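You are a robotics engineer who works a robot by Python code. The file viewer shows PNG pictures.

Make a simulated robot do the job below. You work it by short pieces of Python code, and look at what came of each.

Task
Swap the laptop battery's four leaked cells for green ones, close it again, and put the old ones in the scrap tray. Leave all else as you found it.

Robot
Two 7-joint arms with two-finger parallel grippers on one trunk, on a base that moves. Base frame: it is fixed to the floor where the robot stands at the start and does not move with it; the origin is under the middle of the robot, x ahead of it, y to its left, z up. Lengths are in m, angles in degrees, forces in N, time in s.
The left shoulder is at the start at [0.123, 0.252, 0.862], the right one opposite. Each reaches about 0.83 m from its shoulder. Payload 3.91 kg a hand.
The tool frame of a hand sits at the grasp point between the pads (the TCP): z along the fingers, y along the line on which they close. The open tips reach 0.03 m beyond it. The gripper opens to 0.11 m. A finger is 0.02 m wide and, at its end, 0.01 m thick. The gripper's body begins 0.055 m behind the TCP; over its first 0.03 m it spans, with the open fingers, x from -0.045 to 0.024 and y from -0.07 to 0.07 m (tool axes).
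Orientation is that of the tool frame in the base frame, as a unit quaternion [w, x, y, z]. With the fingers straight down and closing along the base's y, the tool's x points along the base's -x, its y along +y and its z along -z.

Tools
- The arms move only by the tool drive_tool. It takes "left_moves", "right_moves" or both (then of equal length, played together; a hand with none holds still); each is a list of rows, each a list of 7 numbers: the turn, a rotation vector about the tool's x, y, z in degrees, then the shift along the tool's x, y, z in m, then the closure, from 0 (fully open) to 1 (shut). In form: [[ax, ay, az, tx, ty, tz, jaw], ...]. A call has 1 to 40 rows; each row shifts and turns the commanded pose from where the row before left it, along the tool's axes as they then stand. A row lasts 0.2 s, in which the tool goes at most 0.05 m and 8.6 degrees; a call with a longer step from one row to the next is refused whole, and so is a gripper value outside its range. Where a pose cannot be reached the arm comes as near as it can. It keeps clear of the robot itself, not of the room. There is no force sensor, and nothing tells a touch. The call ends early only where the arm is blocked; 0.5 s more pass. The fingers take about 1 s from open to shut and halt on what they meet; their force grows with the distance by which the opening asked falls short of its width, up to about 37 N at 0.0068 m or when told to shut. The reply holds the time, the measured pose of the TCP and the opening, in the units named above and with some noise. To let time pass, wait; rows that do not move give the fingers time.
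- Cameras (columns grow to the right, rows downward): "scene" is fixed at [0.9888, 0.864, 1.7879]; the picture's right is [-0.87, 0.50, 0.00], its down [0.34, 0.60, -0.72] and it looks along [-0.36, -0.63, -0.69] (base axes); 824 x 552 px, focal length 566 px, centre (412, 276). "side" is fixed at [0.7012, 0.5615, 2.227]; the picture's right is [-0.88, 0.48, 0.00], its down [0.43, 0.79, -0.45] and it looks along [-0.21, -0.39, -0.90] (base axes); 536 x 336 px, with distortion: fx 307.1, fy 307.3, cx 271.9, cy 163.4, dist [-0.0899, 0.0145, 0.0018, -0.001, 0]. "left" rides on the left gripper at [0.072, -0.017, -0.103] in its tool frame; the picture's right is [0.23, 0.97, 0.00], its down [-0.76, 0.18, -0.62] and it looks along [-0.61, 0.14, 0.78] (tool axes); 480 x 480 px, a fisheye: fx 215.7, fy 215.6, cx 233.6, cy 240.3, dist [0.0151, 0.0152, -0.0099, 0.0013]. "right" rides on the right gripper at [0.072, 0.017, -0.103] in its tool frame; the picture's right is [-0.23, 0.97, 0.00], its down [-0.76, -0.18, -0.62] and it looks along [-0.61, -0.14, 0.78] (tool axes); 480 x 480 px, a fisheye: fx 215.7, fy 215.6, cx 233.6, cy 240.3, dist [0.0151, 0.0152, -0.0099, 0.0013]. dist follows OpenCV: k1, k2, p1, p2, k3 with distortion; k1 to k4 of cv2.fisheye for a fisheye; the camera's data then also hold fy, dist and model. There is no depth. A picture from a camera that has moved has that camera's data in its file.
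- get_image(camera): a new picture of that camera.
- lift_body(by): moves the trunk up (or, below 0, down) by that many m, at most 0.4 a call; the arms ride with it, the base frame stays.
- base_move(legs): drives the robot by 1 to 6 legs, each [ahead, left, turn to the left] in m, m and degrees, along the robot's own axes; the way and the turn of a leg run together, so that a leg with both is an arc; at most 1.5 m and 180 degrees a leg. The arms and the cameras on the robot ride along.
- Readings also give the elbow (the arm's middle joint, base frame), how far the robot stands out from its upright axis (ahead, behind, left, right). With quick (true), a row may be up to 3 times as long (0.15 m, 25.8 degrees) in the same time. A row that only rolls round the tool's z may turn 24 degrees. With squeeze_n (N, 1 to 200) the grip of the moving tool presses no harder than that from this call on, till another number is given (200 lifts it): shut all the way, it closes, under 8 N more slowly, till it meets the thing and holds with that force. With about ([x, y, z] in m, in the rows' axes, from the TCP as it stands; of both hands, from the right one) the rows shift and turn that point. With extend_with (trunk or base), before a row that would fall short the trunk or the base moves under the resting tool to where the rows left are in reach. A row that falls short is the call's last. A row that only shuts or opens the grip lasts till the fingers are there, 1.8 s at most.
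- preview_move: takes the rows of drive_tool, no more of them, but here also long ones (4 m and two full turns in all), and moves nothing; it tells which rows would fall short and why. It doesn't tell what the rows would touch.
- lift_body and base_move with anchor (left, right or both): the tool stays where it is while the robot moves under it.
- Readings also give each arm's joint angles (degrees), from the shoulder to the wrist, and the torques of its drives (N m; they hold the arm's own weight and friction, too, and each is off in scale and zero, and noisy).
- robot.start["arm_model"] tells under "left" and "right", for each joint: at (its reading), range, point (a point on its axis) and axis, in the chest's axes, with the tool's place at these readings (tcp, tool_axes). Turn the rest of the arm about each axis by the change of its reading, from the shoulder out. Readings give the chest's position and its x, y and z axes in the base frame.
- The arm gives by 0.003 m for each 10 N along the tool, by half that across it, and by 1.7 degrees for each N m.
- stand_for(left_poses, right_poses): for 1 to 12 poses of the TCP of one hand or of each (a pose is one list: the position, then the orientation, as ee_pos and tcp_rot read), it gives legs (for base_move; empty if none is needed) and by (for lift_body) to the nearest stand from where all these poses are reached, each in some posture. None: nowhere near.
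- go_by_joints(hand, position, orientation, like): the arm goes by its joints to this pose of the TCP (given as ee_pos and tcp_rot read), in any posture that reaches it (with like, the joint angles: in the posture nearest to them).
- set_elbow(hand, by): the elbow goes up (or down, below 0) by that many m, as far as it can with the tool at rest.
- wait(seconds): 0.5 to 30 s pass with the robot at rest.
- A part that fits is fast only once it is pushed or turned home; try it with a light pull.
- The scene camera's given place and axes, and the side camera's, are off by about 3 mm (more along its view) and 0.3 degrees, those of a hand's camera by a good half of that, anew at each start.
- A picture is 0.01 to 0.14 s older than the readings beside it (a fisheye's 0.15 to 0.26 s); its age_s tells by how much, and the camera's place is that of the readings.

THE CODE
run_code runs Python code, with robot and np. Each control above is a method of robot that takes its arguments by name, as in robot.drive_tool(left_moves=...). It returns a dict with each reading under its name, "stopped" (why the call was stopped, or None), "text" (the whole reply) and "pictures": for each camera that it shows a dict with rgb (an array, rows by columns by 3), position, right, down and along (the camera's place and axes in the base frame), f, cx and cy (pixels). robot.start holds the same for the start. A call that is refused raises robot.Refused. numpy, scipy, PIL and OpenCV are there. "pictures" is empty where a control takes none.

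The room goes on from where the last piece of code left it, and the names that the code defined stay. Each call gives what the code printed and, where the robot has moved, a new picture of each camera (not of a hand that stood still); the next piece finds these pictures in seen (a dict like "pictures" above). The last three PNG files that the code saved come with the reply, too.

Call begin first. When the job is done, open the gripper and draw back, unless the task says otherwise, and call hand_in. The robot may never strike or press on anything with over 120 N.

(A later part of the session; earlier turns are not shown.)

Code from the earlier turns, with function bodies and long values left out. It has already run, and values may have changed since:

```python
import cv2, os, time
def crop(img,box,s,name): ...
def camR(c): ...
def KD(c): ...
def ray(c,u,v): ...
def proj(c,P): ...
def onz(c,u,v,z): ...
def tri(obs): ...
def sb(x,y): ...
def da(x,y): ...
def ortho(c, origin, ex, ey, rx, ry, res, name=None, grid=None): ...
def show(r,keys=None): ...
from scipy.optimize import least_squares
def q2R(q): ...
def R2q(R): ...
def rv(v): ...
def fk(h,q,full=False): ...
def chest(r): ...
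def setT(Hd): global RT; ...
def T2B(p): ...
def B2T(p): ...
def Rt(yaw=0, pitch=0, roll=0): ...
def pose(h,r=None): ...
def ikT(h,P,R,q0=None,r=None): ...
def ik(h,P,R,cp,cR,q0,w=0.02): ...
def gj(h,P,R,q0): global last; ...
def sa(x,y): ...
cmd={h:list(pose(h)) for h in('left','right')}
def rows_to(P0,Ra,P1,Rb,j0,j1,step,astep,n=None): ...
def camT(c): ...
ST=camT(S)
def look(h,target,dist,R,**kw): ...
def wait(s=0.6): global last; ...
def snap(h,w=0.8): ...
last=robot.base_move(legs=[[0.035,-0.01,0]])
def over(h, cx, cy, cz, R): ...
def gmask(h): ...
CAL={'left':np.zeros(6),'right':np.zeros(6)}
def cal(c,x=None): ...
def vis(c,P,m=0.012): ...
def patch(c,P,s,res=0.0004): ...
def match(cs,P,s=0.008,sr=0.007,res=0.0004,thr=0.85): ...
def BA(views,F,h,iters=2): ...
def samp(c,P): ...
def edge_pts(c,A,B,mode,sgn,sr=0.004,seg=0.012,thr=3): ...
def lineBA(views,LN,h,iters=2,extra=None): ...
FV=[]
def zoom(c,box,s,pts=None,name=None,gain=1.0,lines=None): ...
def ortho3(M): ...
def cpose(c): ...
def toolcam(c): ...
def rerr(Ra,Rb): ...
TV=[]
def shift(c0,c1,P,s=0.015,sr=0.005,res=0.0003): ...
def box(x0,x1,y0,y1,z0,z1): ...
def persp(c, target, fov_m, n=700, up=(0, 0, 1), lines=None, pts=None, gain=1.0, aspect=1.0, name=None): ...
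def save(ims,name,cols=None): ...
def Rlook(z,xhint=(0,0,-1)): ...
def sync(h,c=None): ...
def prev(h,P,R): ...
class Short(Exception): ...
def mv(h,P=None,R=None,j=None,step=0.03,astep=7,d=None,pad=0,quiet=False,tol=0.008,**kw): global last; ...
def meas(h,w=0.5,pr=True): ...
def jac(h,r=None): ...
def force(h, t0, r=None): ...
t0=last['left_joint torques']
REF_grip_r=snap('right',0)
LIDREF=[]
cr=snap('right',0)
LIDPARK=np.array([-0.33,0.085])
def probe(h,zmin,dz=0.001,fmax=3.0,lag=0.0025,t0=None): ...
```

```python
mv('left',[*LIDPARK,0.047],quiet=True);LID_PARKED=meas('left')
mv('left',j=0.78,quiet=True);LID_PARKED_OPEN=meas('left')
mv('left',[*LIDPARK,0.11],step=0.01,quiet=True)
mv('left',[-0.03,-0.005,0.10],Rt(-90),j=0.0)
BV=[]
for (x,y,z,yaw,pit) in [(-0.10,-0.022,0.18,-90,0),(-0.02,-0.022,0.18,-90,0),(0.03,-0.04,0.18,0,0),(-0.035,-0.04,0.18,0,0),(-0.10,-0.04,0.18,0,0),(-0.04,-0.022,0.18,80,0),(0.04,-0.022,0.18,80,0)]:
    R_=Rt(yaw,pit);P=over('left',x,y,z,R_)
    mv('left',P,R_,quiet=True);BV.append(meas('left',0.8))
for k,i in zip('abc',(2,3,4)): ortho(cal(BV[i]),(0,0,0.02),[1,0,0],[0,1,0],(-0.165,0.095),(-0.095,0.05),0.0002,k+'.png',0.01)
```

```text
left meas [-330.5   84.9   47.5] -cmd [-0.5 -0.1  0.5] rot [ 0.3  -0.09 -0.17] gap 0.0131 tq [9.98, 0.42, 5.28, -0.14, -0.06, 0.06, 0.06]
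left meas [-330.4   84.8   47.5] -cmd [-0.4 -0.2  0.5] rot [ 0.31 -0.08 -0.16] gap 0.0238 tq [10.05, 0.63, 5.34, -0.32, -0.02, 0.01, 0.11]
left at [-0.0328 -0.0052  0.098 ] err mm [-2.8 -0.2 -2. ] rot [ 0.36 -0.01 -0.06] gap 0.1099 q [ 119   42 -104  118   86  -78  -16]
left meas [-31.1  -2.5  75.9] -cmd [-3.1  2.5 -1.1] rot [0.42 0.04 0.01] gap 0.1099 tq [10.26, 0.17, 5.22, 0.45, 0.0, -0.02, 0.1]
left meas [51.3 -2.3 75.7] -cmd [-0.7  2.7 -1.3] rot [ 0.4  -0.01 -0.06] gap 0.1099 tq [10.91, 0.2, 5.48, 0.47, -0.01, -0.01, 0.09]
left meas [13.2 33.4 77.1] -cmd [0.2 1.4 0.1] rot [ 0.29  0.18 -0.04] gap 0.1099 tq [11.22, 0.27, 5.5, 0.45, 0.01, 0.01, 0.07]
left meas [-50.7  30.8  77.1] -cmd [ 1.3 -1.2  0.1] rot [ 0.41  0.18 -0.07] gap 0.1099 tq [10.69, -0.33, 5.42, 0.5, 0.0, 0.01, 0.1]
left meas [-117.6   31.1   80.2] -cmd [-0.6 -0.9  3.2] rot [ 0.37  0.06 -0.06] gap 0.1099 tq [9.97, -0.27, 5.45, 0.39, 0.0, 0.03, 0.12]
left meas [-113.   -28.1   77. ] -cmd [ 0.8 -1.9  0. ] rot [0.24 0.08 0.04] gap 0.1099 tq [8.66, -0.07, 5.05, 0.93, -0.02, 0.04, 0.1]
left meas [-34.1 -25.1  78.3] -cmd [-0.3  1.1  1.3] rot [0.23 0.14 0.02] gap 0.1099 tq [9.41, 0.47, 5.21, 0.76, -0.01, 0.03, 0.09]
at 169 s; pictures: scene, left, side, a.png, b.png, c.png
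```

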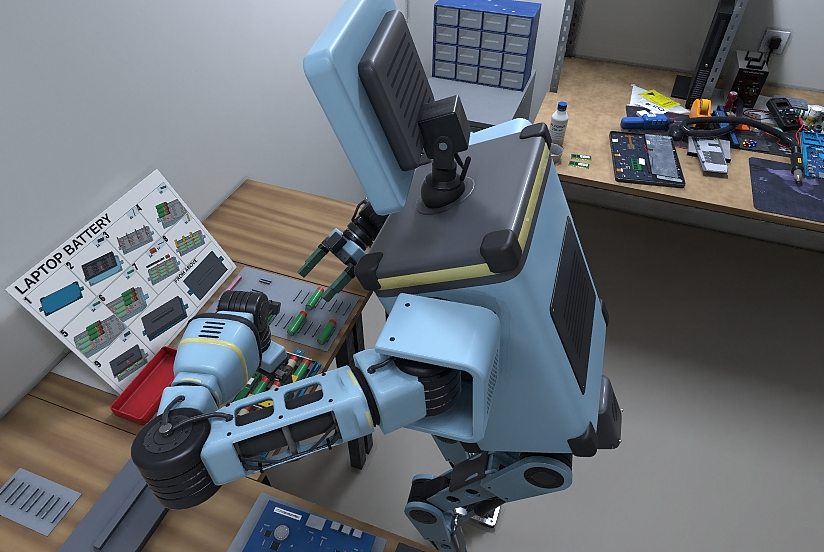

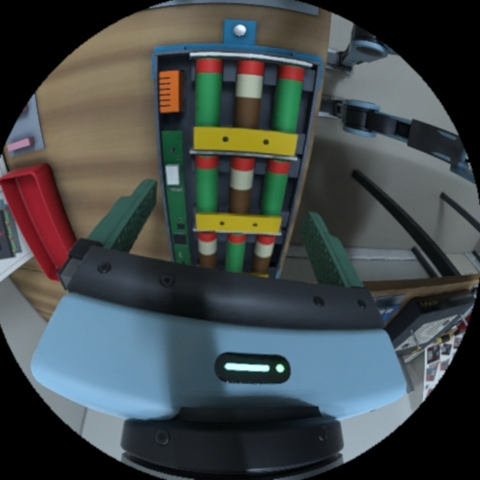

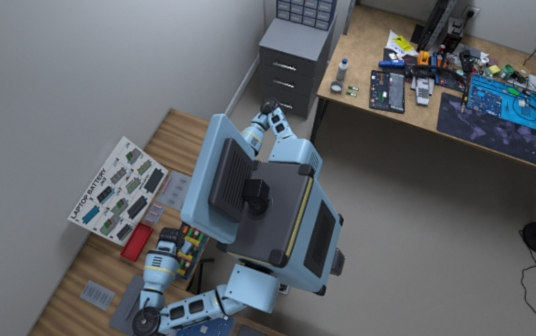

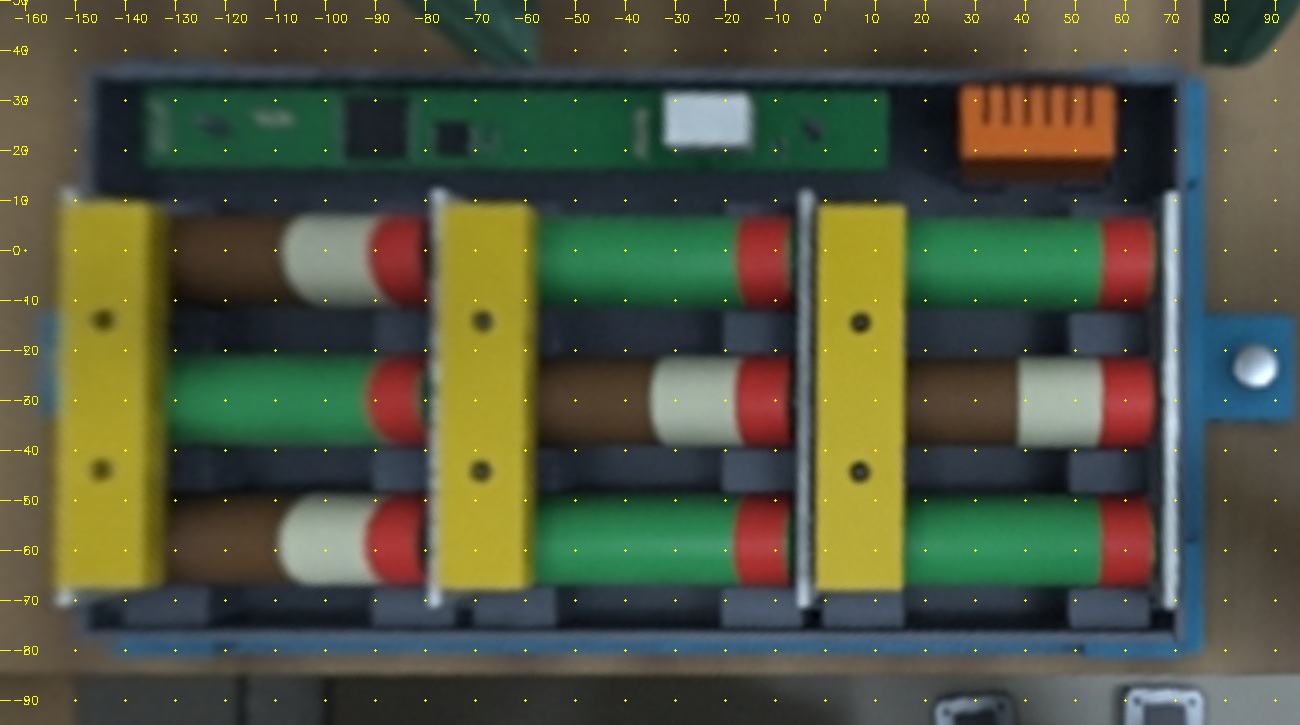

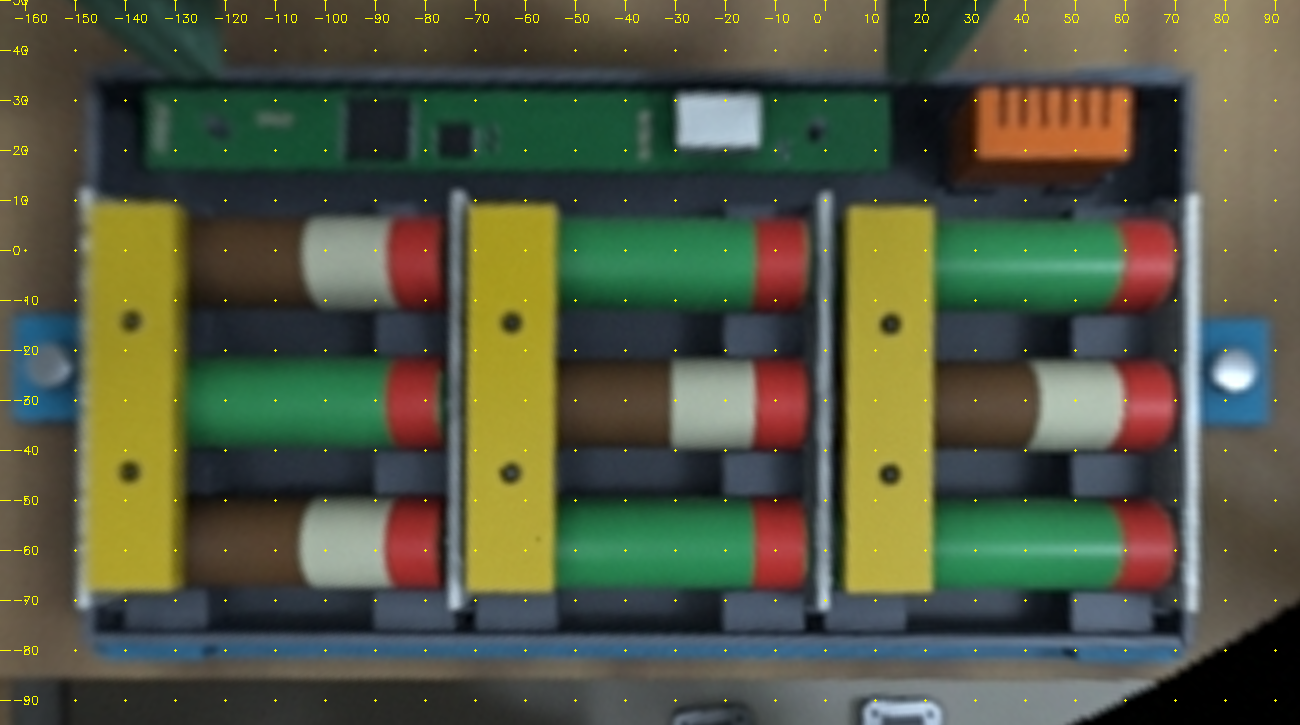

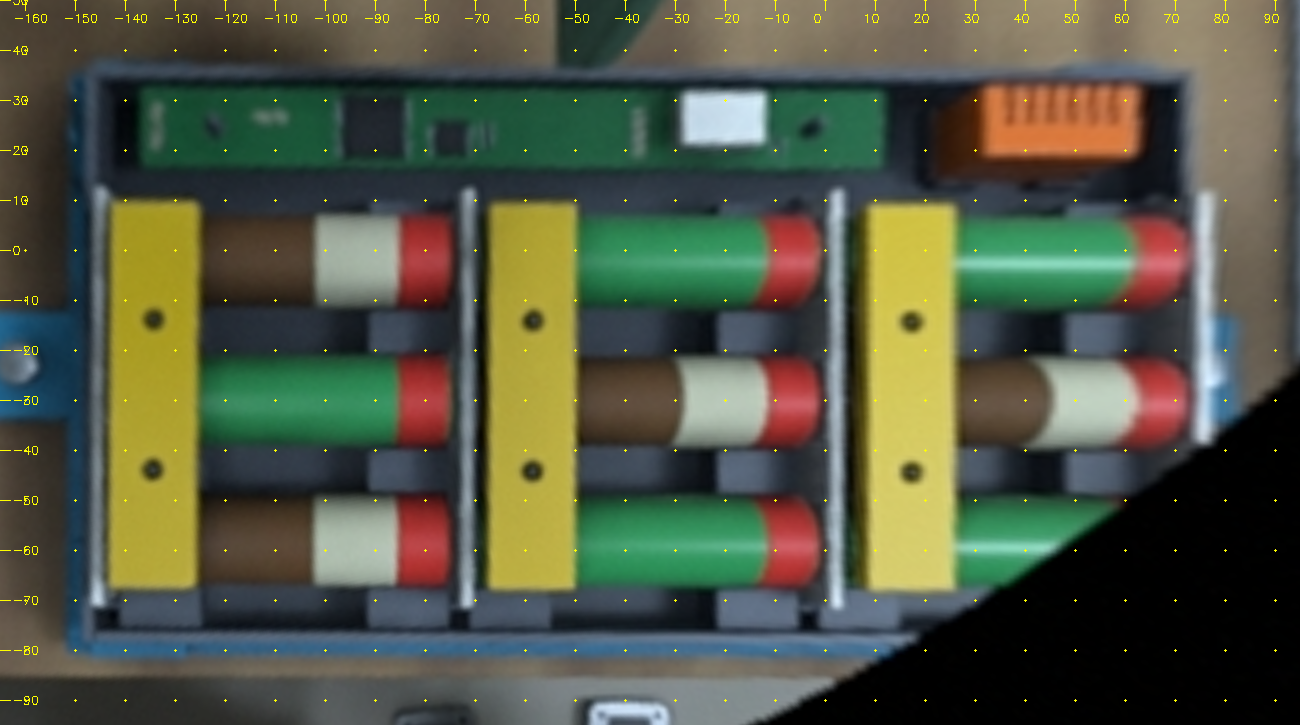

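```python
cr=snap('right',0.5)
persp(cr,(0.0,-0.02,0.02),0.16,1200,gain=1.4,aspect=0.6,name='a.png')
save([persp(cal(BV[0]),(0.01,-0.03,0.025),0.11,700,gain=1.3),persp(cal(BV[6]),(-0.065,-0.03,0.025),0.11,700,gain=1.3),persp(cal(BV[5]),(-0.135,-0.03,0.025),0.11,700,gain=1.3),persp(cal(BV[0]),(-0.065,-0.03,0.025),0.11,700,up=(1,0,0),gain=1.3)],'b.png',2)
```

```text
at 169 s; pictures: scene, side, a.png, b.png
```

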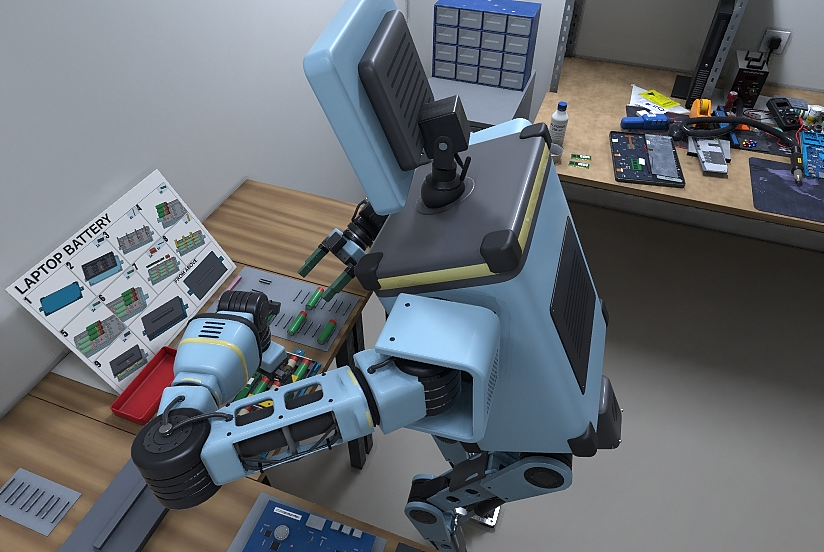

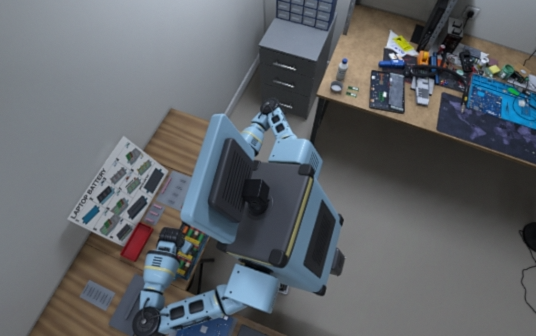

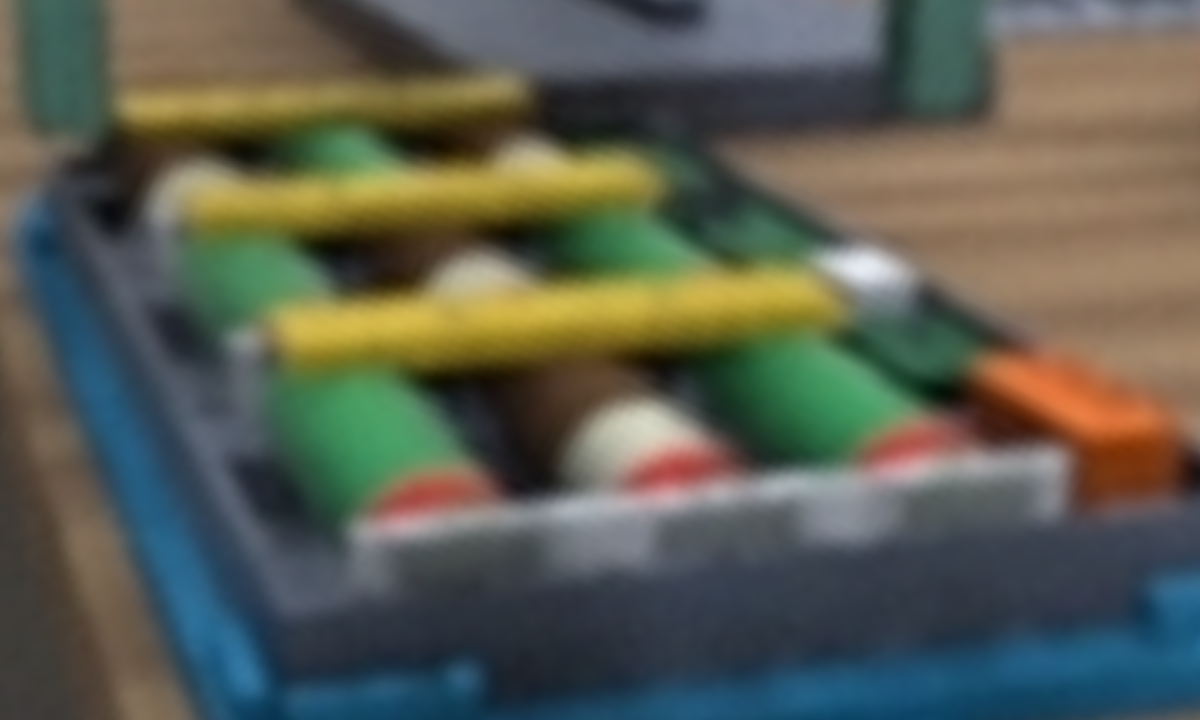

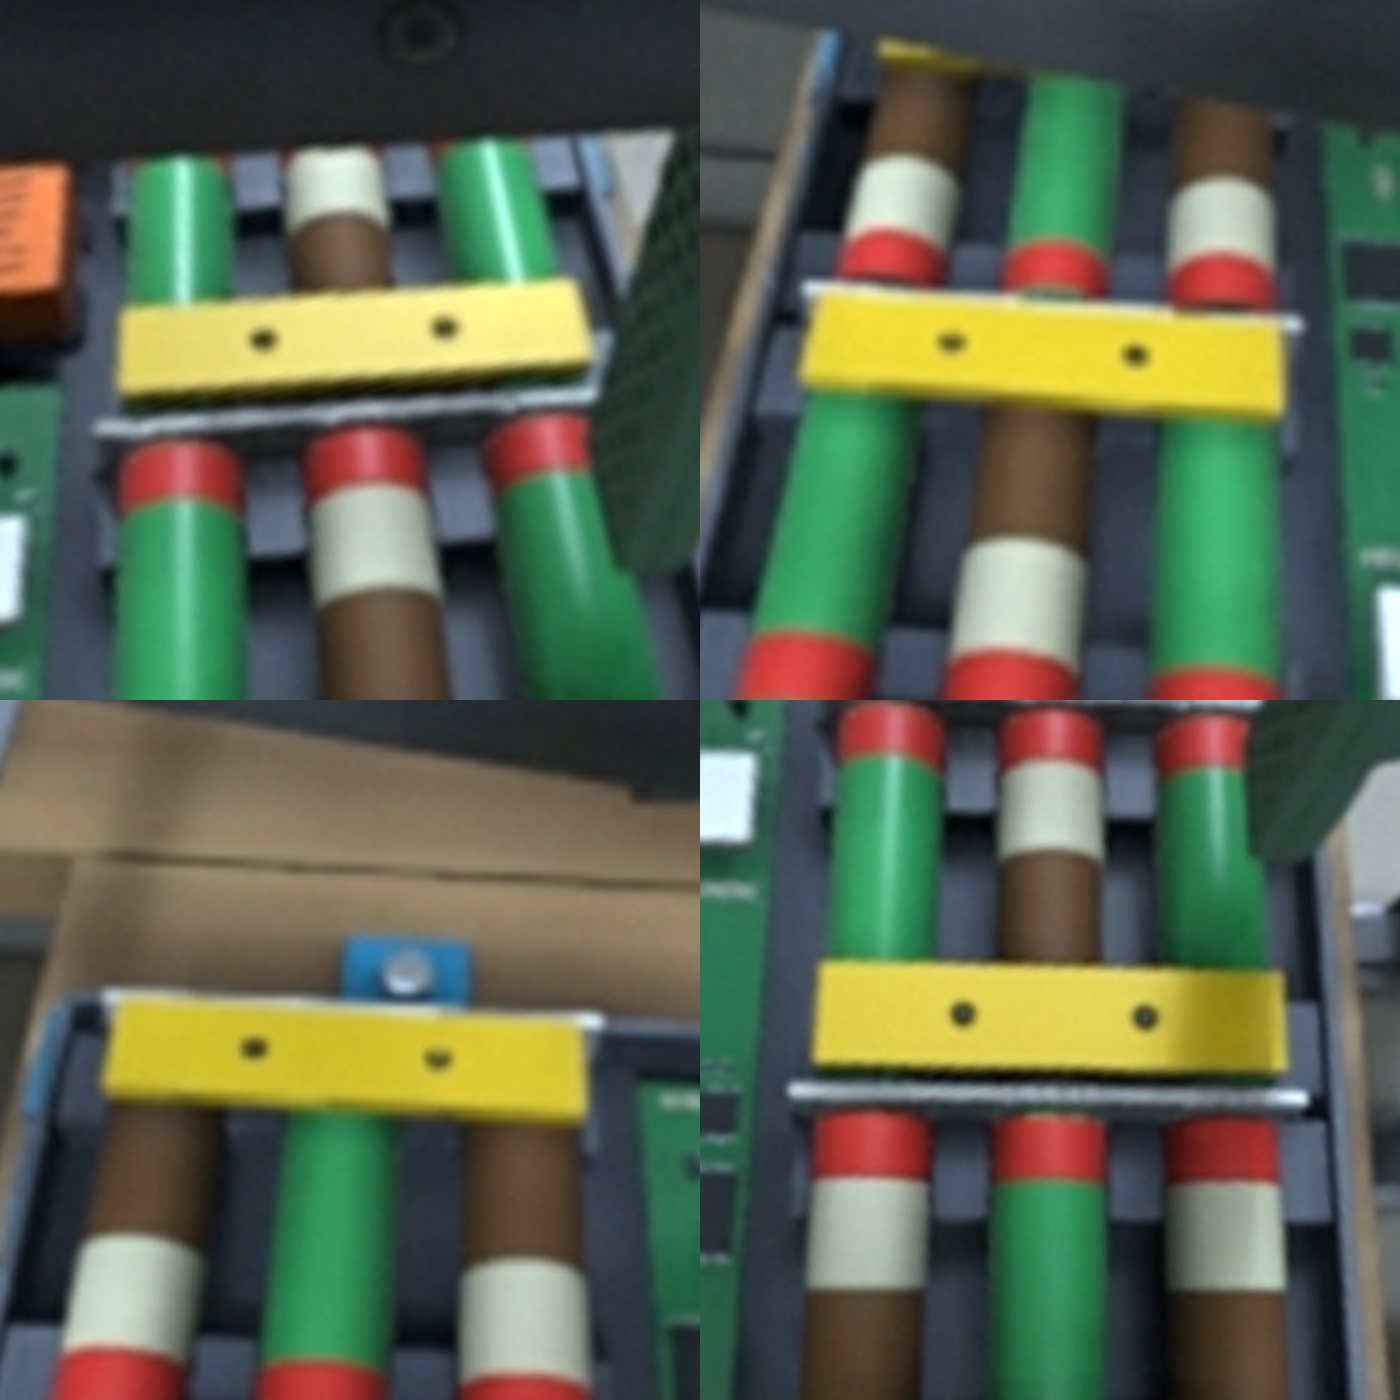

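```python
def patch(c,P,s,res=0.0003):
    n=int(round(s/res));g=np.arange(-n,n+1)*res;X,Y=np.meshgrid(g,g)
    uv=proj(c,np.array(P)+np.c_[X.ravel(),Y.ravel(),0*X.ravel()]).astype(np.float32)
    o=cv2.remap(c['rgb'].astype(np.float32),uv[:,0].reshape(X.shape),uv[:,1].reshape(X.shape),cv2.INTER_CUBIC)
    return np.ascontiguousarray(o)
def ncc(I,T):
    M=cv2.matchTemplate(I,T,cv2.TM_CCOEFF_NORMED)
    y,x=np.unravel_index(M.argmax(),M.shape);n=(M.shape[0]-1)/2
    if min(x,y)==0 or max(x,y)==M.shape[0]-1: return None,0
    dx=0.5*(M[y,x-1]-M[y,x+1])/(M[y,x-1]-2*M[y,x]+M[y,x+1]);dy=0.5*(M[y-1,x]-M[y+1,x])/(M[y-1,x]-2*M[y,x]+M[y+1,x])
    return np.array([x+dx-n,y+dy-n,0]),M[y,x]
def fingermask(h,gap):
    m=np.zeros((480,480),np.uint8);cv2.circle(m,(234,240),236,1,-1)
    body=[(20,480),(20,350),(55,250),(90,240),(240,262),(375,280),(415,390),(415,480)]
    if h=='right': body=[(467-u,v) for u,v in body]
    cv2.fillPoly(m,[np.array(body,np.int32)],0)
    tc=dict(TC[h])
    for s in(-1,1):
        pts=[(x,s*(gap/2+dy),z) for x in(-0.011,0.011) for dy,z in((-0.001,0.031),(0.011,0.031),(0.016,0.012),(0.02,-0.05),(-0.001,-0.05))]
        cv2.fillConvexPoly(m,cv2.convexHull(proj(tc,pts).round().astype(np.int32)),0)
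    return m
TC={'left':toolcam(BV[0]),'right':toolcam(cr)}
def vis(c,P,m=0.012):
    if 'mask' not in c: c['mask']=fingermask(c['h'],c['r'][c['h']+'_finger_gap'])
    g=np.linspace(-m,m,4);uv=proj(c,np.array(P)+np.array([[a,b,0] for a in g for b in g])).round().astype(int)
    return all(0<=u<480 and 0<=v<480 and c['mask'][v,u] for u,v in uv)
def adj(c,x):
    d=dict(c);d['position']=c['position']+x[:3];R2=rv(x[3:6])@camR(c);d['right'],d['down'],d['along']=R2.T;return d
cb=cal(BV[3])
def lift(x,y,z):
    d=np.array([x/1000,y/1000,0.02])-cb['position'];return cb['position']+d*(z-cb['position'][2])/d[2]
FE={}
for i,x in enumerate((-139,-62.7,13.2)):
    for k,y in enumerate((-14.5,-44.5)): FE['hole%d%d'%(i,k)]=[lift(x,y,0.0315),0.004]
for k,(x,y,z,s) in {'white':(-21.3,26,0.025,0.009),'chip':(-89.5,24.3,0.021,0.008),'chip2':(-74,22,0.021,0.005),'t1':(-110,26,0.02,0.006),'t2':(-134,21,0.02,0.006),'t3':(-37,22,0.02,0.005),'dot':(-2,24,0.021,0.005),'pcbR':(12,17,0.02,0.005),'conn':(46,24,0.028,0.007),
 'tabR1':(88.5,-13.5,0.001,0.006),'tabR2':(88.5,-35,0.001,0.006),'tabL1':(-162.5,-12.5,0.001,0.006),'tabL2':(-162.5,-34,0.001,0.006),
 'e0':(-148,12,0.028,0.003),'e1':(-73.5,12,0.028,0.003),'e2':(0,12,0.028,0.003),'e3':(73.5,11,0.028,0.004),'f0':(-148,-72,0.028,0.003),'f1':(-74,-72,0.028,0.003),'f2':(0,-72,0.028,0.003),'f3':(73,-72,0.028,0.003),
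 'b0':(-123.5,-74,0.019,0.004),'b1':(-90,-74,0.019,0.004),'b2':(-53.5,-74,0.019,0.004),'b3':(-20,-74,0.019,0.004),'b4':(16,-74,0.019,0.004),'b5':(49.5,-74,0.019,0.004)}.items(): FE[k]=[lift(x,y,z),s]
RES=0.0002
def mapBA(views,FE,h,iters=3,fitcal=True):
    dv=np.zeros((len(views),6));keys=list(FE)
    for it in range(iters):
        cs=[adj(cal(c),d) for c,d in zip(views,dv)];obs={}
        for k in keys:
            P,s=FE[k][:2];ok=[i for i,c in enumerate(cs) if vis(c,P,s)]
            if len(ok)<3: continue
            ref=min(ok,key=lambda i:np.linalg.norm(cs[i]['position']-P));T=patch(cs[ref],P,s,RES);o=[]
            for i in ok:
                d,sc=ncc(patch(cs[i],P,s+(0.004 if it==0 else 0.002),RES),T)
                if sc>0.8: o.append((i,proj(cs[i],P+d*RES)[0]))
            if len(o)>=3: obs[k]=o
        ks=list(obs);nv=len(views)
        byv=[[(n,uv) for n,k in enumerate(ks) for i,uv in obs[k] if i==v] for v in range(nv)]
        def f(x):
            X=x[6+6*nv:].reshape(-1,3);dd=x[6:6+6*nv].reshape(-1,6);res=[]
            for v in range(nv):
                if byv[v]: res.append((proj(adj(cal(views[v],x[:6]),dd[v]),X[[n for n,_ in byv[v]]])-np.array([u for _,u in byv[v]])).ravel()/0.25)
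            return np.concatenate(res+[(dd[:,:3]/0.0006).ravel(),(dd[:,3:]/0.001).ravel(),(x[:3]-CAL0[h][:3])/(0.0007 if fitcal else 1e-6),(x[3:6]-CAL0[h][3:])/(0.002 if fitcal else 1e-6)])
        s=least_squares(f,np.r_[CAL[h],dv.ravel(),np.array([FE[k][0] for k in ks]).ravel()],loss='soft_l1',f_scale=1.5,x_scale=0.001)
        CAL[h]=s.x[:6];dv=s.x[6:6+6*nv].reshape(-1,6)
        for n,k in enumerate(ks): FE[k][0]=s.x[6+6*nv:].reshape(-1,3)[n]
        no=sum(len(o) for o in obs.values())*2
        print(no,'rms px',np.sqrt(np.mean(s.fun[:no]**2))*0.25,'med',np.median(np.abs(s.fun[:no]))*0.25,CAL[h][:3]*1000,np.degrees(CAL[h][3:]))
    for k in keys: print(k,len(obs.get(k,[])),(FE[k][0]*1000).round(2))
    print((dv*1000).round(2))
    return [adj(cal(c),d) for c,d in zip(views,dv)]
CAL0={h:CAL[h].copy() for h in CAL}
MV=mapBA(BV,FE,'left')
```

```text
346 rms px 0.16528129822322218 med 0.08496836145990017 [ 0.2285 -0.4963 -1.0961] [0.0819 0.0598 0.1008]
346 rms px 0.16095856534175332 med 0.08530855372802648 [ 0.2109 -0.5125 -1.1043] [0.0758 0.0661 0.1047]
346 rms px 0.1588691215490332 med 0.08597896316237552 [ 0.2083 -0.5062 -1.1012] [0.0789 0.0664 0.1051]
hole00 5 [-131.5   -16.95   30.98]
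hole01 5 [-131.85  -44.86   31.21]
hole10 7 [-60.95 -16.2   31.16]
hole11 7 [-60.69 -44.36  31.11]
hole20 7 [  9.05 -15.47  31.42]
hole21 7 [ 10.7  -45.44  31.38]
white 7 [-22.61  25.    23.9 ]
chip 6 [-88.87  24.11  18.96]
chip2 7 [-73.11  22.15  19.15]
t1 5 [-109.72   25.89   19.15]
t2 5 [-133.94   20.63   18.7 ]
t3 7 [-37.94  23.23  19.13]
dot 5 [-2.26 24.88 19.81]
pcbR 7 [12.5  16.9  17.79]
conn 5 [42.46 21.41 25.57]
tabR1 4 [102.07  -9.85   2.81]
tabR2 4 [102.07 -33.73   2.69]
tabL1 3 [-176.87   -9.6     1.2 ]
tabL2 3 [-176.9   -33.12    1.28]
e0 5 [-142.13    9.45   26.9 ]
e1 7 [-70.82   9.58  26.65]
e2 7 [-2.12 10.4  27.05]
e3 4 [68.53  8.12 27.77]
f0 5 [-141.51  -70.58   26.67]
f1 4 [-72.29 -70.72  26.79]
f2 3 [ -1.36 -71.09  25.81]
f3 0 [ 67.68 -70.53  28.  ]
b0 5 [-122.26  -74.76   17.92]
b1 6 [-89.42 -75.    18.33]
b2 7 [-53.12 -75.23  17.76]
b3 6 [-19.98 -74.73  18.26]
b4 5 [ 17.35 -76.06  18.28]
b5 3 [ 50.9  -75.55  18.84]
[[ 0.25 -0.07  0.44  0.06 -0.32 -0.12]
 [-0.59  1.11  0.14  0.39  0.18 -0.21]
 [ 0.61 -0.61  0.28  0.19 -0.62 -0.25]
 [-0.42  0.06 -0.27 -0.28 -0.88  0.01]
 [ 0.43 -0.33 -0.44 -0.4   0.26  0.33]
 [-0.27  0.13  0.29 -0.17  1.32  0.52]
 [-0.   -0.01 -0.47  0.18  0.17 -0.29]]
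at 169 s; pictures: none, as the robot has not moved
```

```python
TC['left']=toolcam(BV[0])
def locate(c,skip=('hole',),pr=True,FE_=None,MV_=None,extra_mask=None):
    FE_=FE_ or FE;MV_=MV_ or MV
    c0=cal(c);x=np.zeros(6)
    if extra_mask is not None:
        vis(c0,(0,0,0));m=c0['mask'].copy()
        for pts in extra_mask: cv2.fillConvexPoly(m,cv2.convexHull(proj(TC[c['h']],pts).round().astype(np.int32)),0)
        c0['mask']=m
    for it in range(2):
        cc=adj(c0,x);P3=[];UV=[];nm=[]
        for k,(P,s) in FE_.items():
            if k.startswith(tuple(skip)) or not vis(cc,P,s): continue
            u=(cc['position']-P)/np.linalg.norm(cc['position']-P)
            ok=[m for m in MV_ if vis(m,P,s)]
            if not ok: continue
            ref=max(ok,key=lambda m:u@(m['position']-P)/np.linalg.norm(m['position']-P))
            d,sc=ncc(patch(cc,P,s+(0.003 if it==0 else 0.0015),RES),patch(ref,P,s,RES))
            if sc>0.8: P3.append(P);UV.append(proj(cc,P+d*RES)[0]);nm.append(k)
        if len(P3)<3: print('few features',nm);break
        P3=np.array(P3);UV=np.array(UV)
        s=least_squares(lambda x:np.r_[(proj(adj(c0,x),P3)-UV).ravel()/0.2,x[:3]/0.0007,x[3:]/0.001],x,loss='soft_l1',f_scale=1.0,x_scale=0.001);x=s.x
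    cc=adj(c0,x);tc=TC[c['h']]
    R_=ortho3(camR(cc))@ortho3(camR(tc)).T;p=cc['position']-R_@tc['position'];cc['P']=p;cc['R']=R_
    cc['tip']=p+R_[:,2]*0.033
    if pr and len(P3)>=3: print('loc n=%d med %.2f'%(len(P3),np.median(np.abs(s.fun[:-6]))*0.2),'TCP',(p*1000).round(2),'tip',(cc['tip']*1000).round(2),'-cmd',((p-c['cmd'][0])*1000).round(2),'rot',rerr(R_,c['cmd'][1]),'gap',c['r'][c['h']+'_finger_gap'])
    return cc
for c in BV[:3]: locate(c)
ims=[ortho(MV[i],(0,0,0.0312),[1,0,0],[0,1,0],(x-0.02,x+0.02),(-0.08,0.02),0.0001,None,0.005) for i,x in((4,-0.13),(3,-0.06),(2,0.01))]
save(ims,'a.png')
ims=[]
for c in FV[::3]:
    t=toolcam(c);g=c['r']['left_finger_gap']/2
    pts=[(x,s*(g+dy),z) for x in(-0.01,0.01) for s in(-1,1) for dy,z in((0,0.03),(0.01,0.03),(0,0))]
    ims.append(zoom(t,(100,160,360,280),5,pts,gain=1.5))
save(ims,'b.png',1)
```

```text
loc n=16 med 0.00 TCP [-31.34  -2.22  76.33] tip [-31.36  -1.98  43.33] -cmd [-3.34  2.78 -0.67] rot [0.42 0.03 0.  ] gap 0.1099
loc n=15 med 0.00 TCP [50.18 -1.46 75.65] tip [50.18 -1.22 42.65] -cmd [-1.82  3.54 -1.35] rot [ 0.41  0.   -0.07] gap 0.1099
loc n=27 med 0.00 TCP [12.87 32.82 77.28] tip [12.78 32.98 44.28] -cmd [-0.13  0.82  0.28] rot [ 0.29  0.16 -0.05] gap 0.1099
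at 169 s; pictures: a.png, b.png
```

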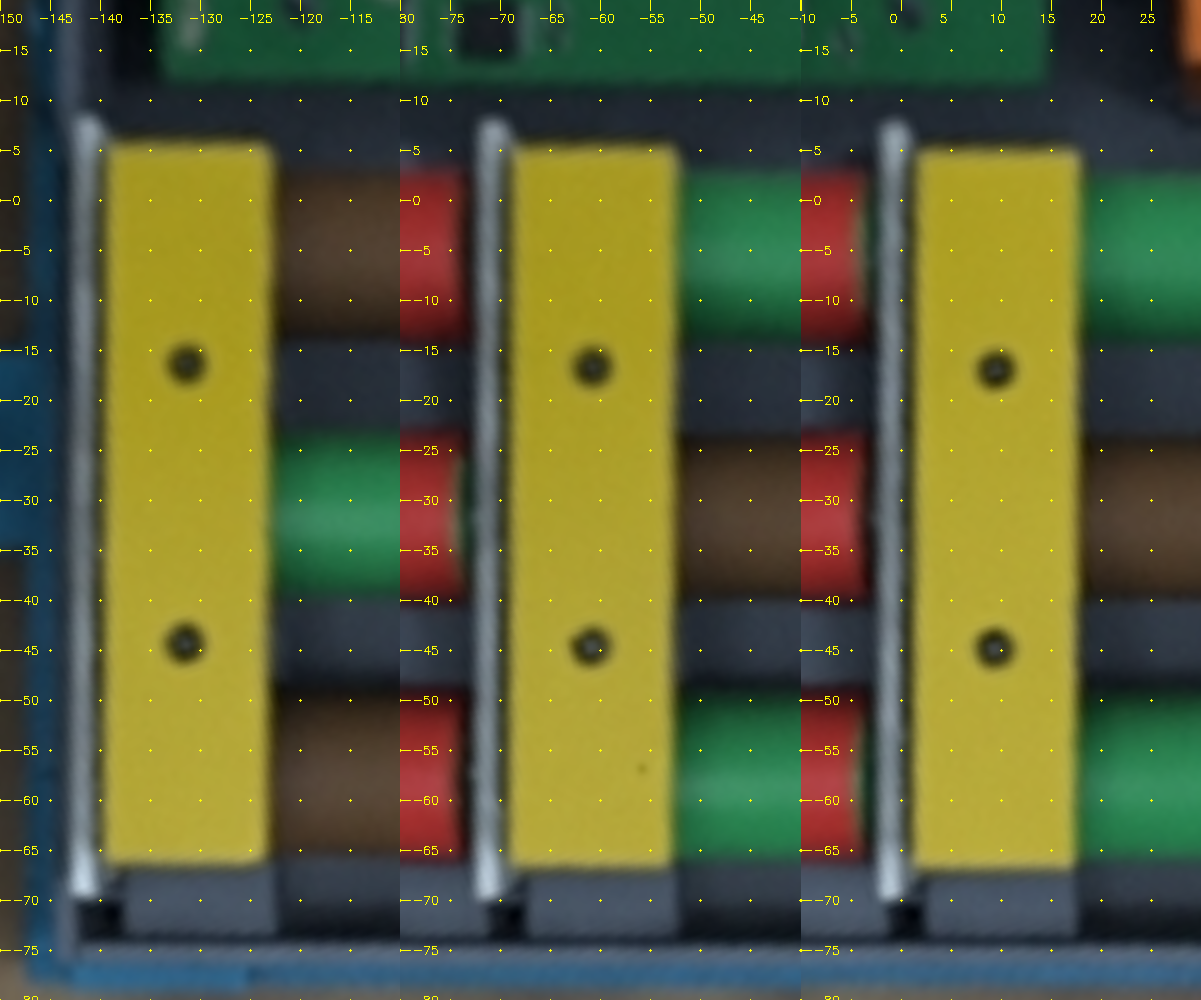

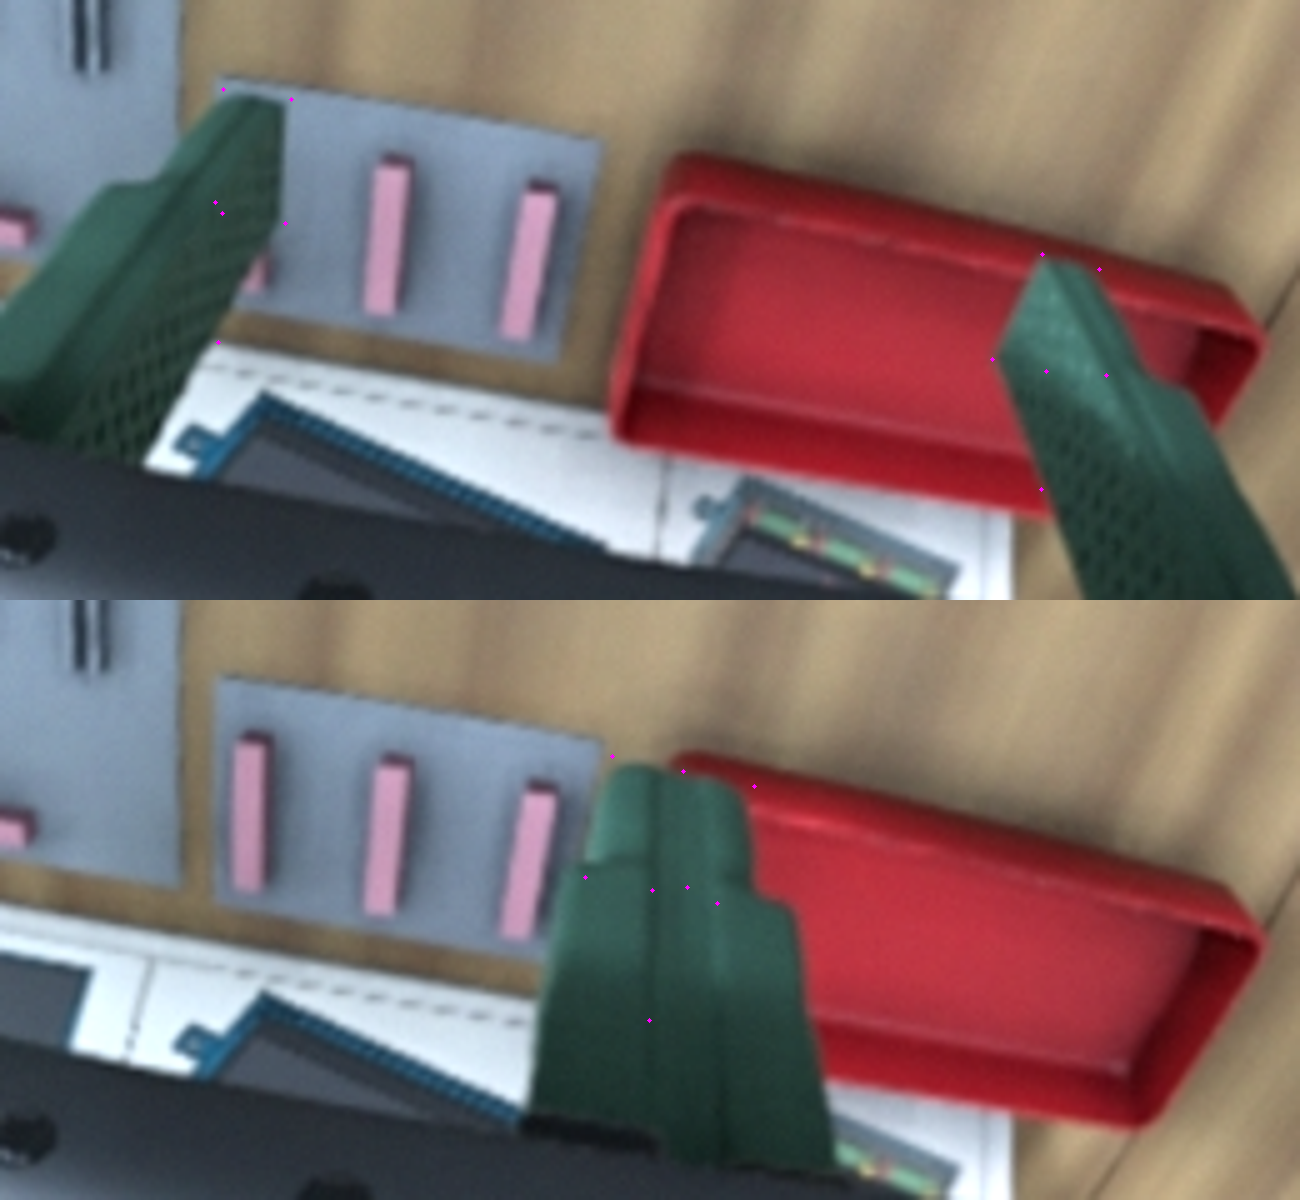

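```python
cmd['left'][1]=rv(np.radians([0.35,0.05,-0.05]))@cmd['left'][1]
RB=Rt(-90.25)
def loc(h='left',w=0.5,**kw):
    c=meas(h,w,pr=False);cc=locate(c,**kw);cc['tip']=cc['P']+cc['R'][:,2]*0.030;cc['raw']=c;return cc
def servo(P,R=RB,tol=0.0003,n=5,h='left',zfree=False,rtol=0.15,gain=0.9,**kw):
    # bring the finger tips (TCP + 30 mm) over P, P given as the TCP of an upright tool
    P=np.array(P,float)
    for i in range(n+1):
        cc=loc(h,pr=False,**kw);e=P-(cc['tip']+[0,0,0.03]);er=rerr(R,cc['R'])
        print('  tip',(cc['tip']*1000).round(2),'err',(e*1000).round(2),'rot',er)
        if zfree: e[2]=0
        okp=np.abs(e[:2]).max()<tol and abs(e[2])<2*tol;okr=np.abs(er).max()<rtol
        if (okp and okr) or i==n: break
        Rn=cmd[h][1] if okr else rv(np.radians(er)*0.8)@cmd[h][1]
        dt=(Rn-cmd[h][1])[:,2]*0.03
        mv(h,None,Rn,d=e*gain-dt,step=0.003,quiet=True)
    return cc
def jg(w): return float(1-w/0.11)
STRAP=[np.array([-0.1315,-0.03035]),np.array([-0.0609,-0.03065]),np.array([0.0094,-0.0309])]
mv('left',[-0.058,-0.0306,0.085],Rt(0),quiet=True)
mv('left',[-0.058,-0.0306,0.075],RB,j=jg(0.080),quiet=True)
cc=servo([-0.0579,-0.03065,0.066])
ortho(cc,(0,0,0.031),[1,0,0],[0,1,0],(-0.165,0.03),(-0.095,0.05),0.0002,'a.png',0.01);
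```

```text
tip [-57.65 -31.03  45.53] err [-0.25  0.38 -9.53] rot [ 0.15  0.01 -0.29]
  tip [-59.43 -30.54  37.35] err [ 1.53 -0.11 -1.35] rot [ 0.23 -0.07  0.19]
  tip [-58.13 -30.01  35.73] err [ 0.23 -0.64  0.27] rot [-0.05  0.16 -0.12]
  tip [-58.16 -30.09  36.67] err [ 0.26 -0.56 -0.67] rot [-0.16  0.16 -0.15]
  tip [-57.86 -30.98  35.62] err [-0.04  0.33  0.38] rot [-0.09  0.19 -0.15]
  tip [-57.22 -30.97  35.59] err [-0.68  0.32  0.41] rot [ 0.   -0.34  0.36]
at 181 s; pictures: scene, left, side, a.png
```

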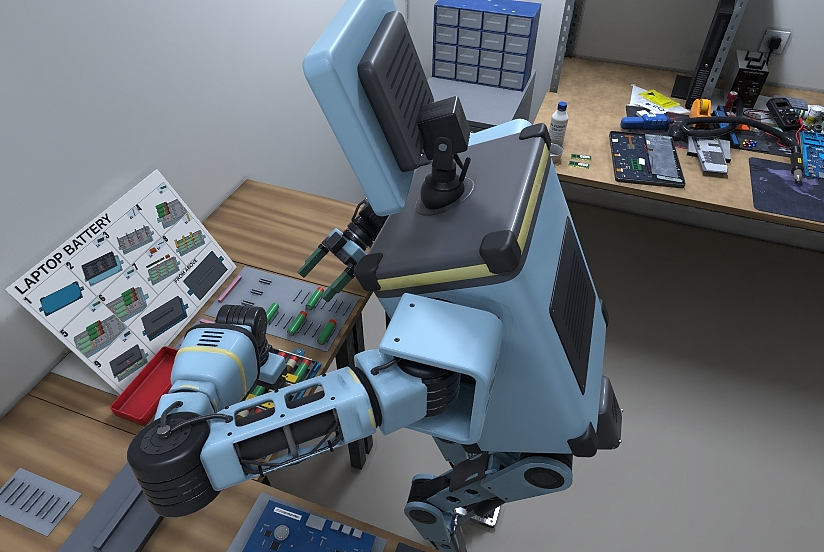

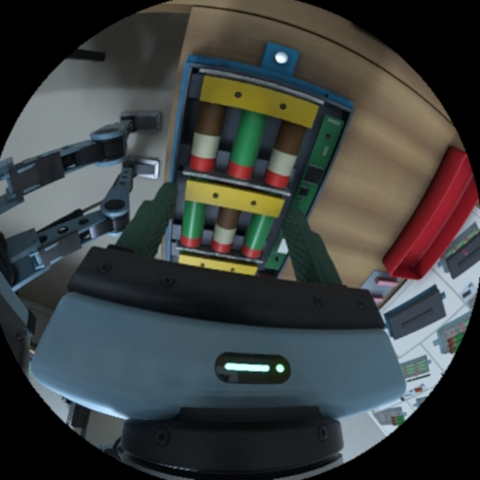

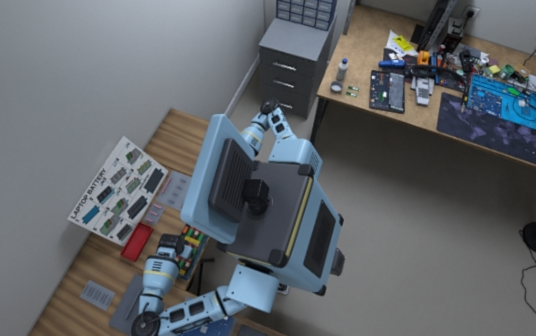

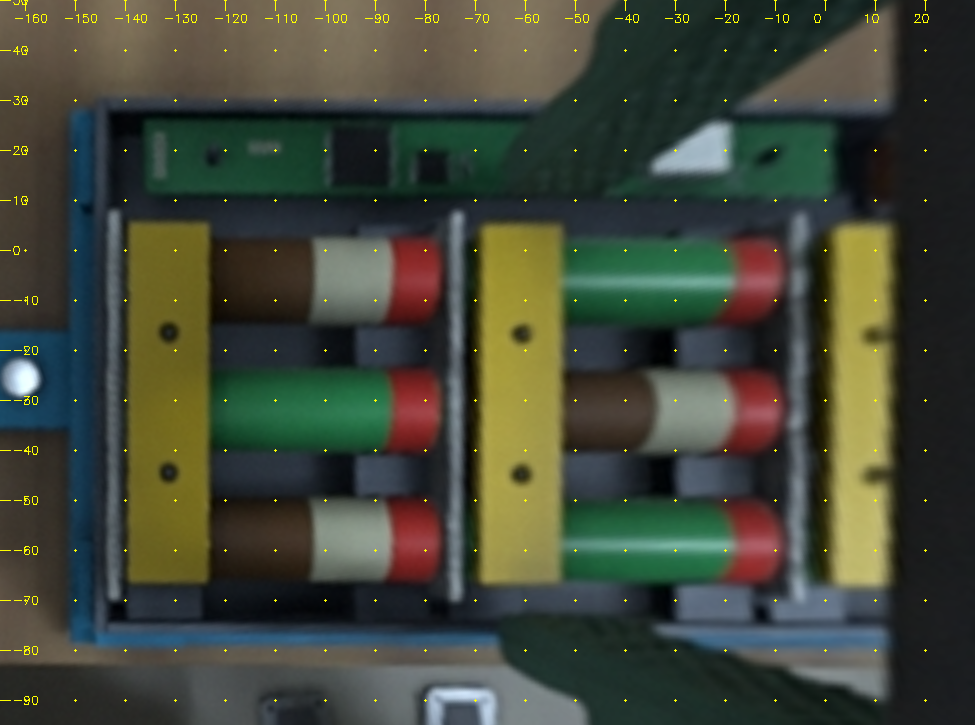

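```python
def rpic(name,target=(-0.03,-0.03,0.03),fov=0.13,n=1000,aspect=0.5):
    c=snap('right',0);return persp(c,target,fov,n,gain=1.4,aspect=aspect,name=name)
mv('left',d=(-0.0004,0,-0.010),step=0.002,quiet=True)
cc=servo([-0.0579,-0.03065,0.0557],tol=0.0005,rtol=0.5,n=3,gain=0.7)
mv('left',j=1.0,squeeze_n=20,quiet=True)
SG={}
SG[1]=loc();t0=last['left_joint torques'];print(SG[1]['tip'])
a=rpic(None)
for i in range(3):
    mv('left',d=(0,0,0.0015),quiet=True);cc=loc();print('F',force('left',t0).round(1))
b=rpic(None);save([a,b],'b.png',1)
```

```text
tip [-58.49 -30.52  25.52] err [ 0.59 -0.13  0.18] rot [-0.02 -0.35  0.46]
  tip [-58.59 -30.45  25.73] err [ 0.69 -0.2  -0.03] rot [-0.03 -0.36  0.45]
  tip [-57.28 -31.05  24.81] err [-0.62  0.4   0.89] rot [ 0.08 -0.25  0.47]
  tip [-57.37 -31.02  24.78] err [-0.53  0.37  0.92] rot [ 0.08 -0.26  0.47]
loc n=8 med 0.19 TCP [-57.09 -30.97  55.29] tip [-57.3  -30.97  22.29] -cmd [-0.9   0.17 -0.62] rot [-0.08  0.    0.02] gap 0.0718
[-0.0573 -0.031   0.0253]
loc n=10 med 0.18 TCP [-57.15 -30.95  56.47] tip [-57.35 -31.    23.47] -cmd [-0.95  0.18 -0.94] rot [-0.14 -0.01 -0.02] gap 0.0718
F [-0.2 -0.1  0.1]
loc n=10 med 0.16 TCP [-57.23 -30.9   58.34] tip [-57.41 -30.93  25.34] -cmd [-1.04  0.23 -0.58] rot [-0.13 -0.05 -0.04] gap 0.0718
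F [-0.2  0.1  0.3]
loc n=12 med 0.19 TCP [-57.57 -29.85  60.34] tip [-57.77 -29.83  27.34] -cmd [-1.38  1.28 -0.08] rot [-0.03 -0.02  0.01] gap 0.0718
F [-0.4 -0.4  0.8]
at 190 s; pictures: scene, left, side, b.png
```

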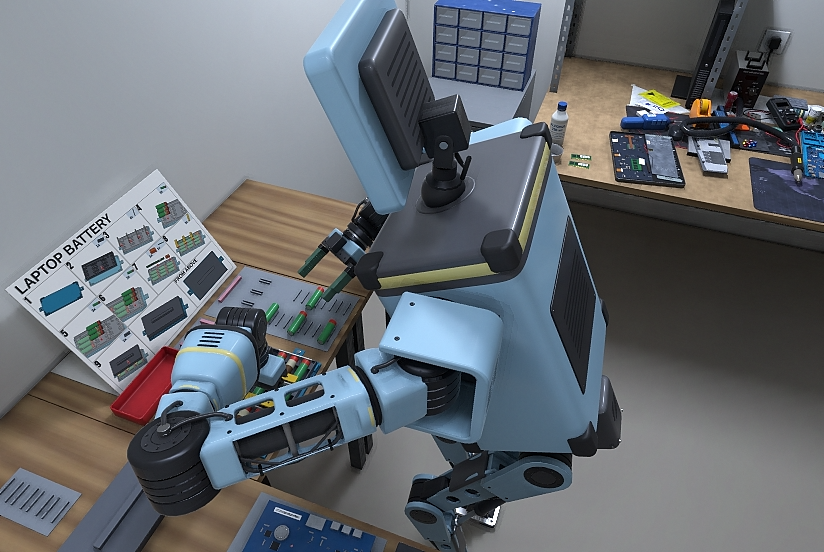

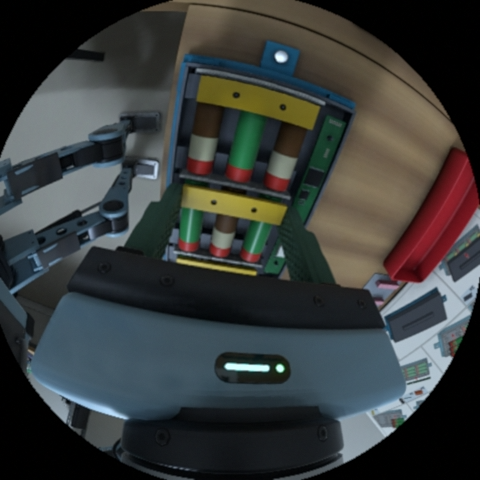

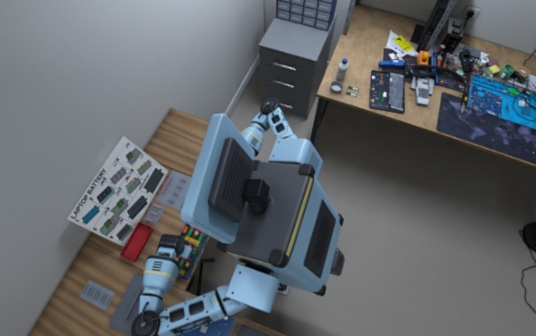

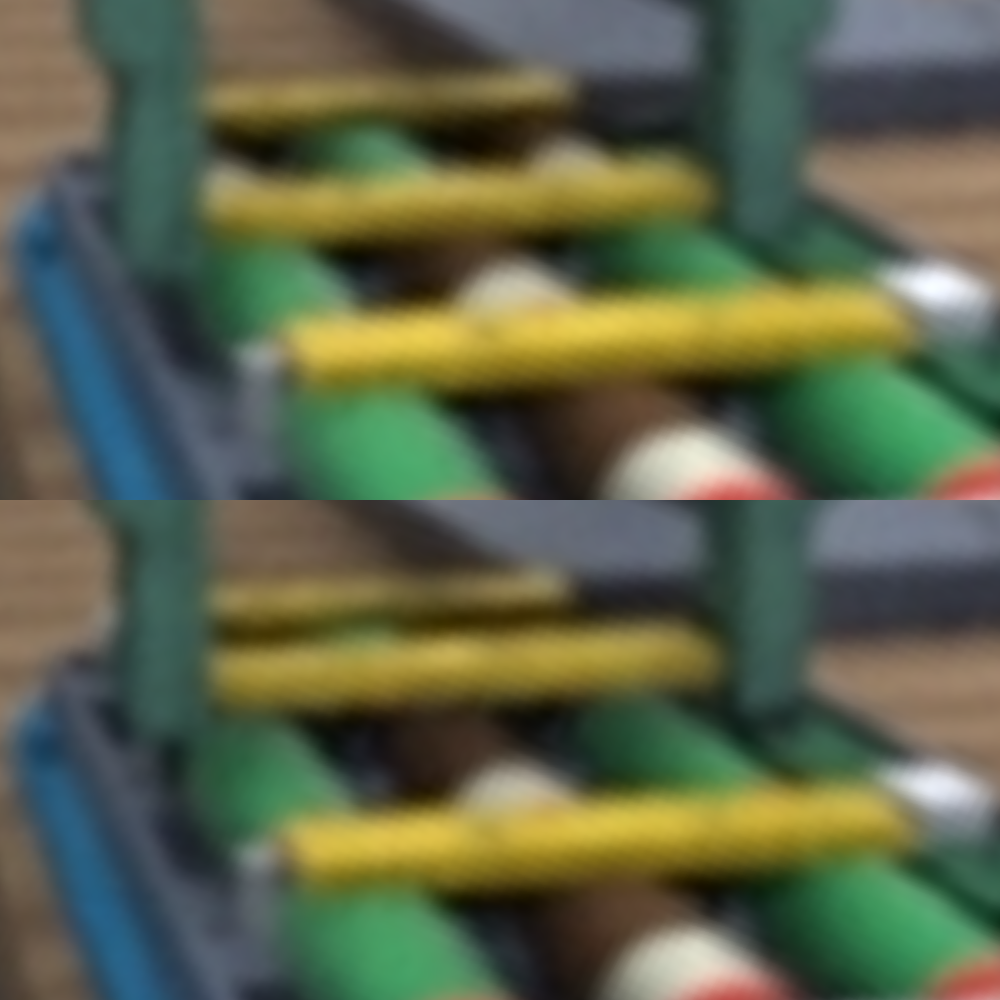

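```python
mv('left',d=(0,0,0.02),step=0.005,quiet=True);cc=loc();SH={1:cc}
save([persp(cc,(-0.058,-0.03,0.035),0.11,1000,gain=1.4,aspect=0.6),rpic(None,aspect=0.6)],'a.png',1)
mv('left',d=(0,0,0.02),step=0.01,quiet=True)
SPARK={0:np.array([-0.372,0.085]),1:np.array([-0.328,0.085]),2:np.array([-0.284,0.085])}
mv('left',[*SPARK[1],0.10],step=0.025,quiet=True)
mv('left',[*SPARK[1],0.060],step=0.008,quiet=True);c=meas('left')
ortho(cal(c),(0,0,0.0255),[1,0,0],[0,1,0],(-0.45,-0.25),(0.02,0.15),0.0002,'b.png',0.01);
```

```text
loc n=15 med 0.16 TCP [-57.1  -30.7   81.12] tip [-57.3  -30.71  48.12] -cmd [-0.91  0.43  0.7 ] rot [-0.08 -0.03  0.  ] gap 0.0718
left meas [-329.8   84.9   59.2] -cmd [-1.8 -0.1 -0.8] rot [-0.11  0.04 -0.02] gap 0.0718 tq [10.09, 0.66, 5.35, -0.26, -0.02, -0.03, 0.09]
at 198 s; pictures: scene, left, side, a.png, b.png
```

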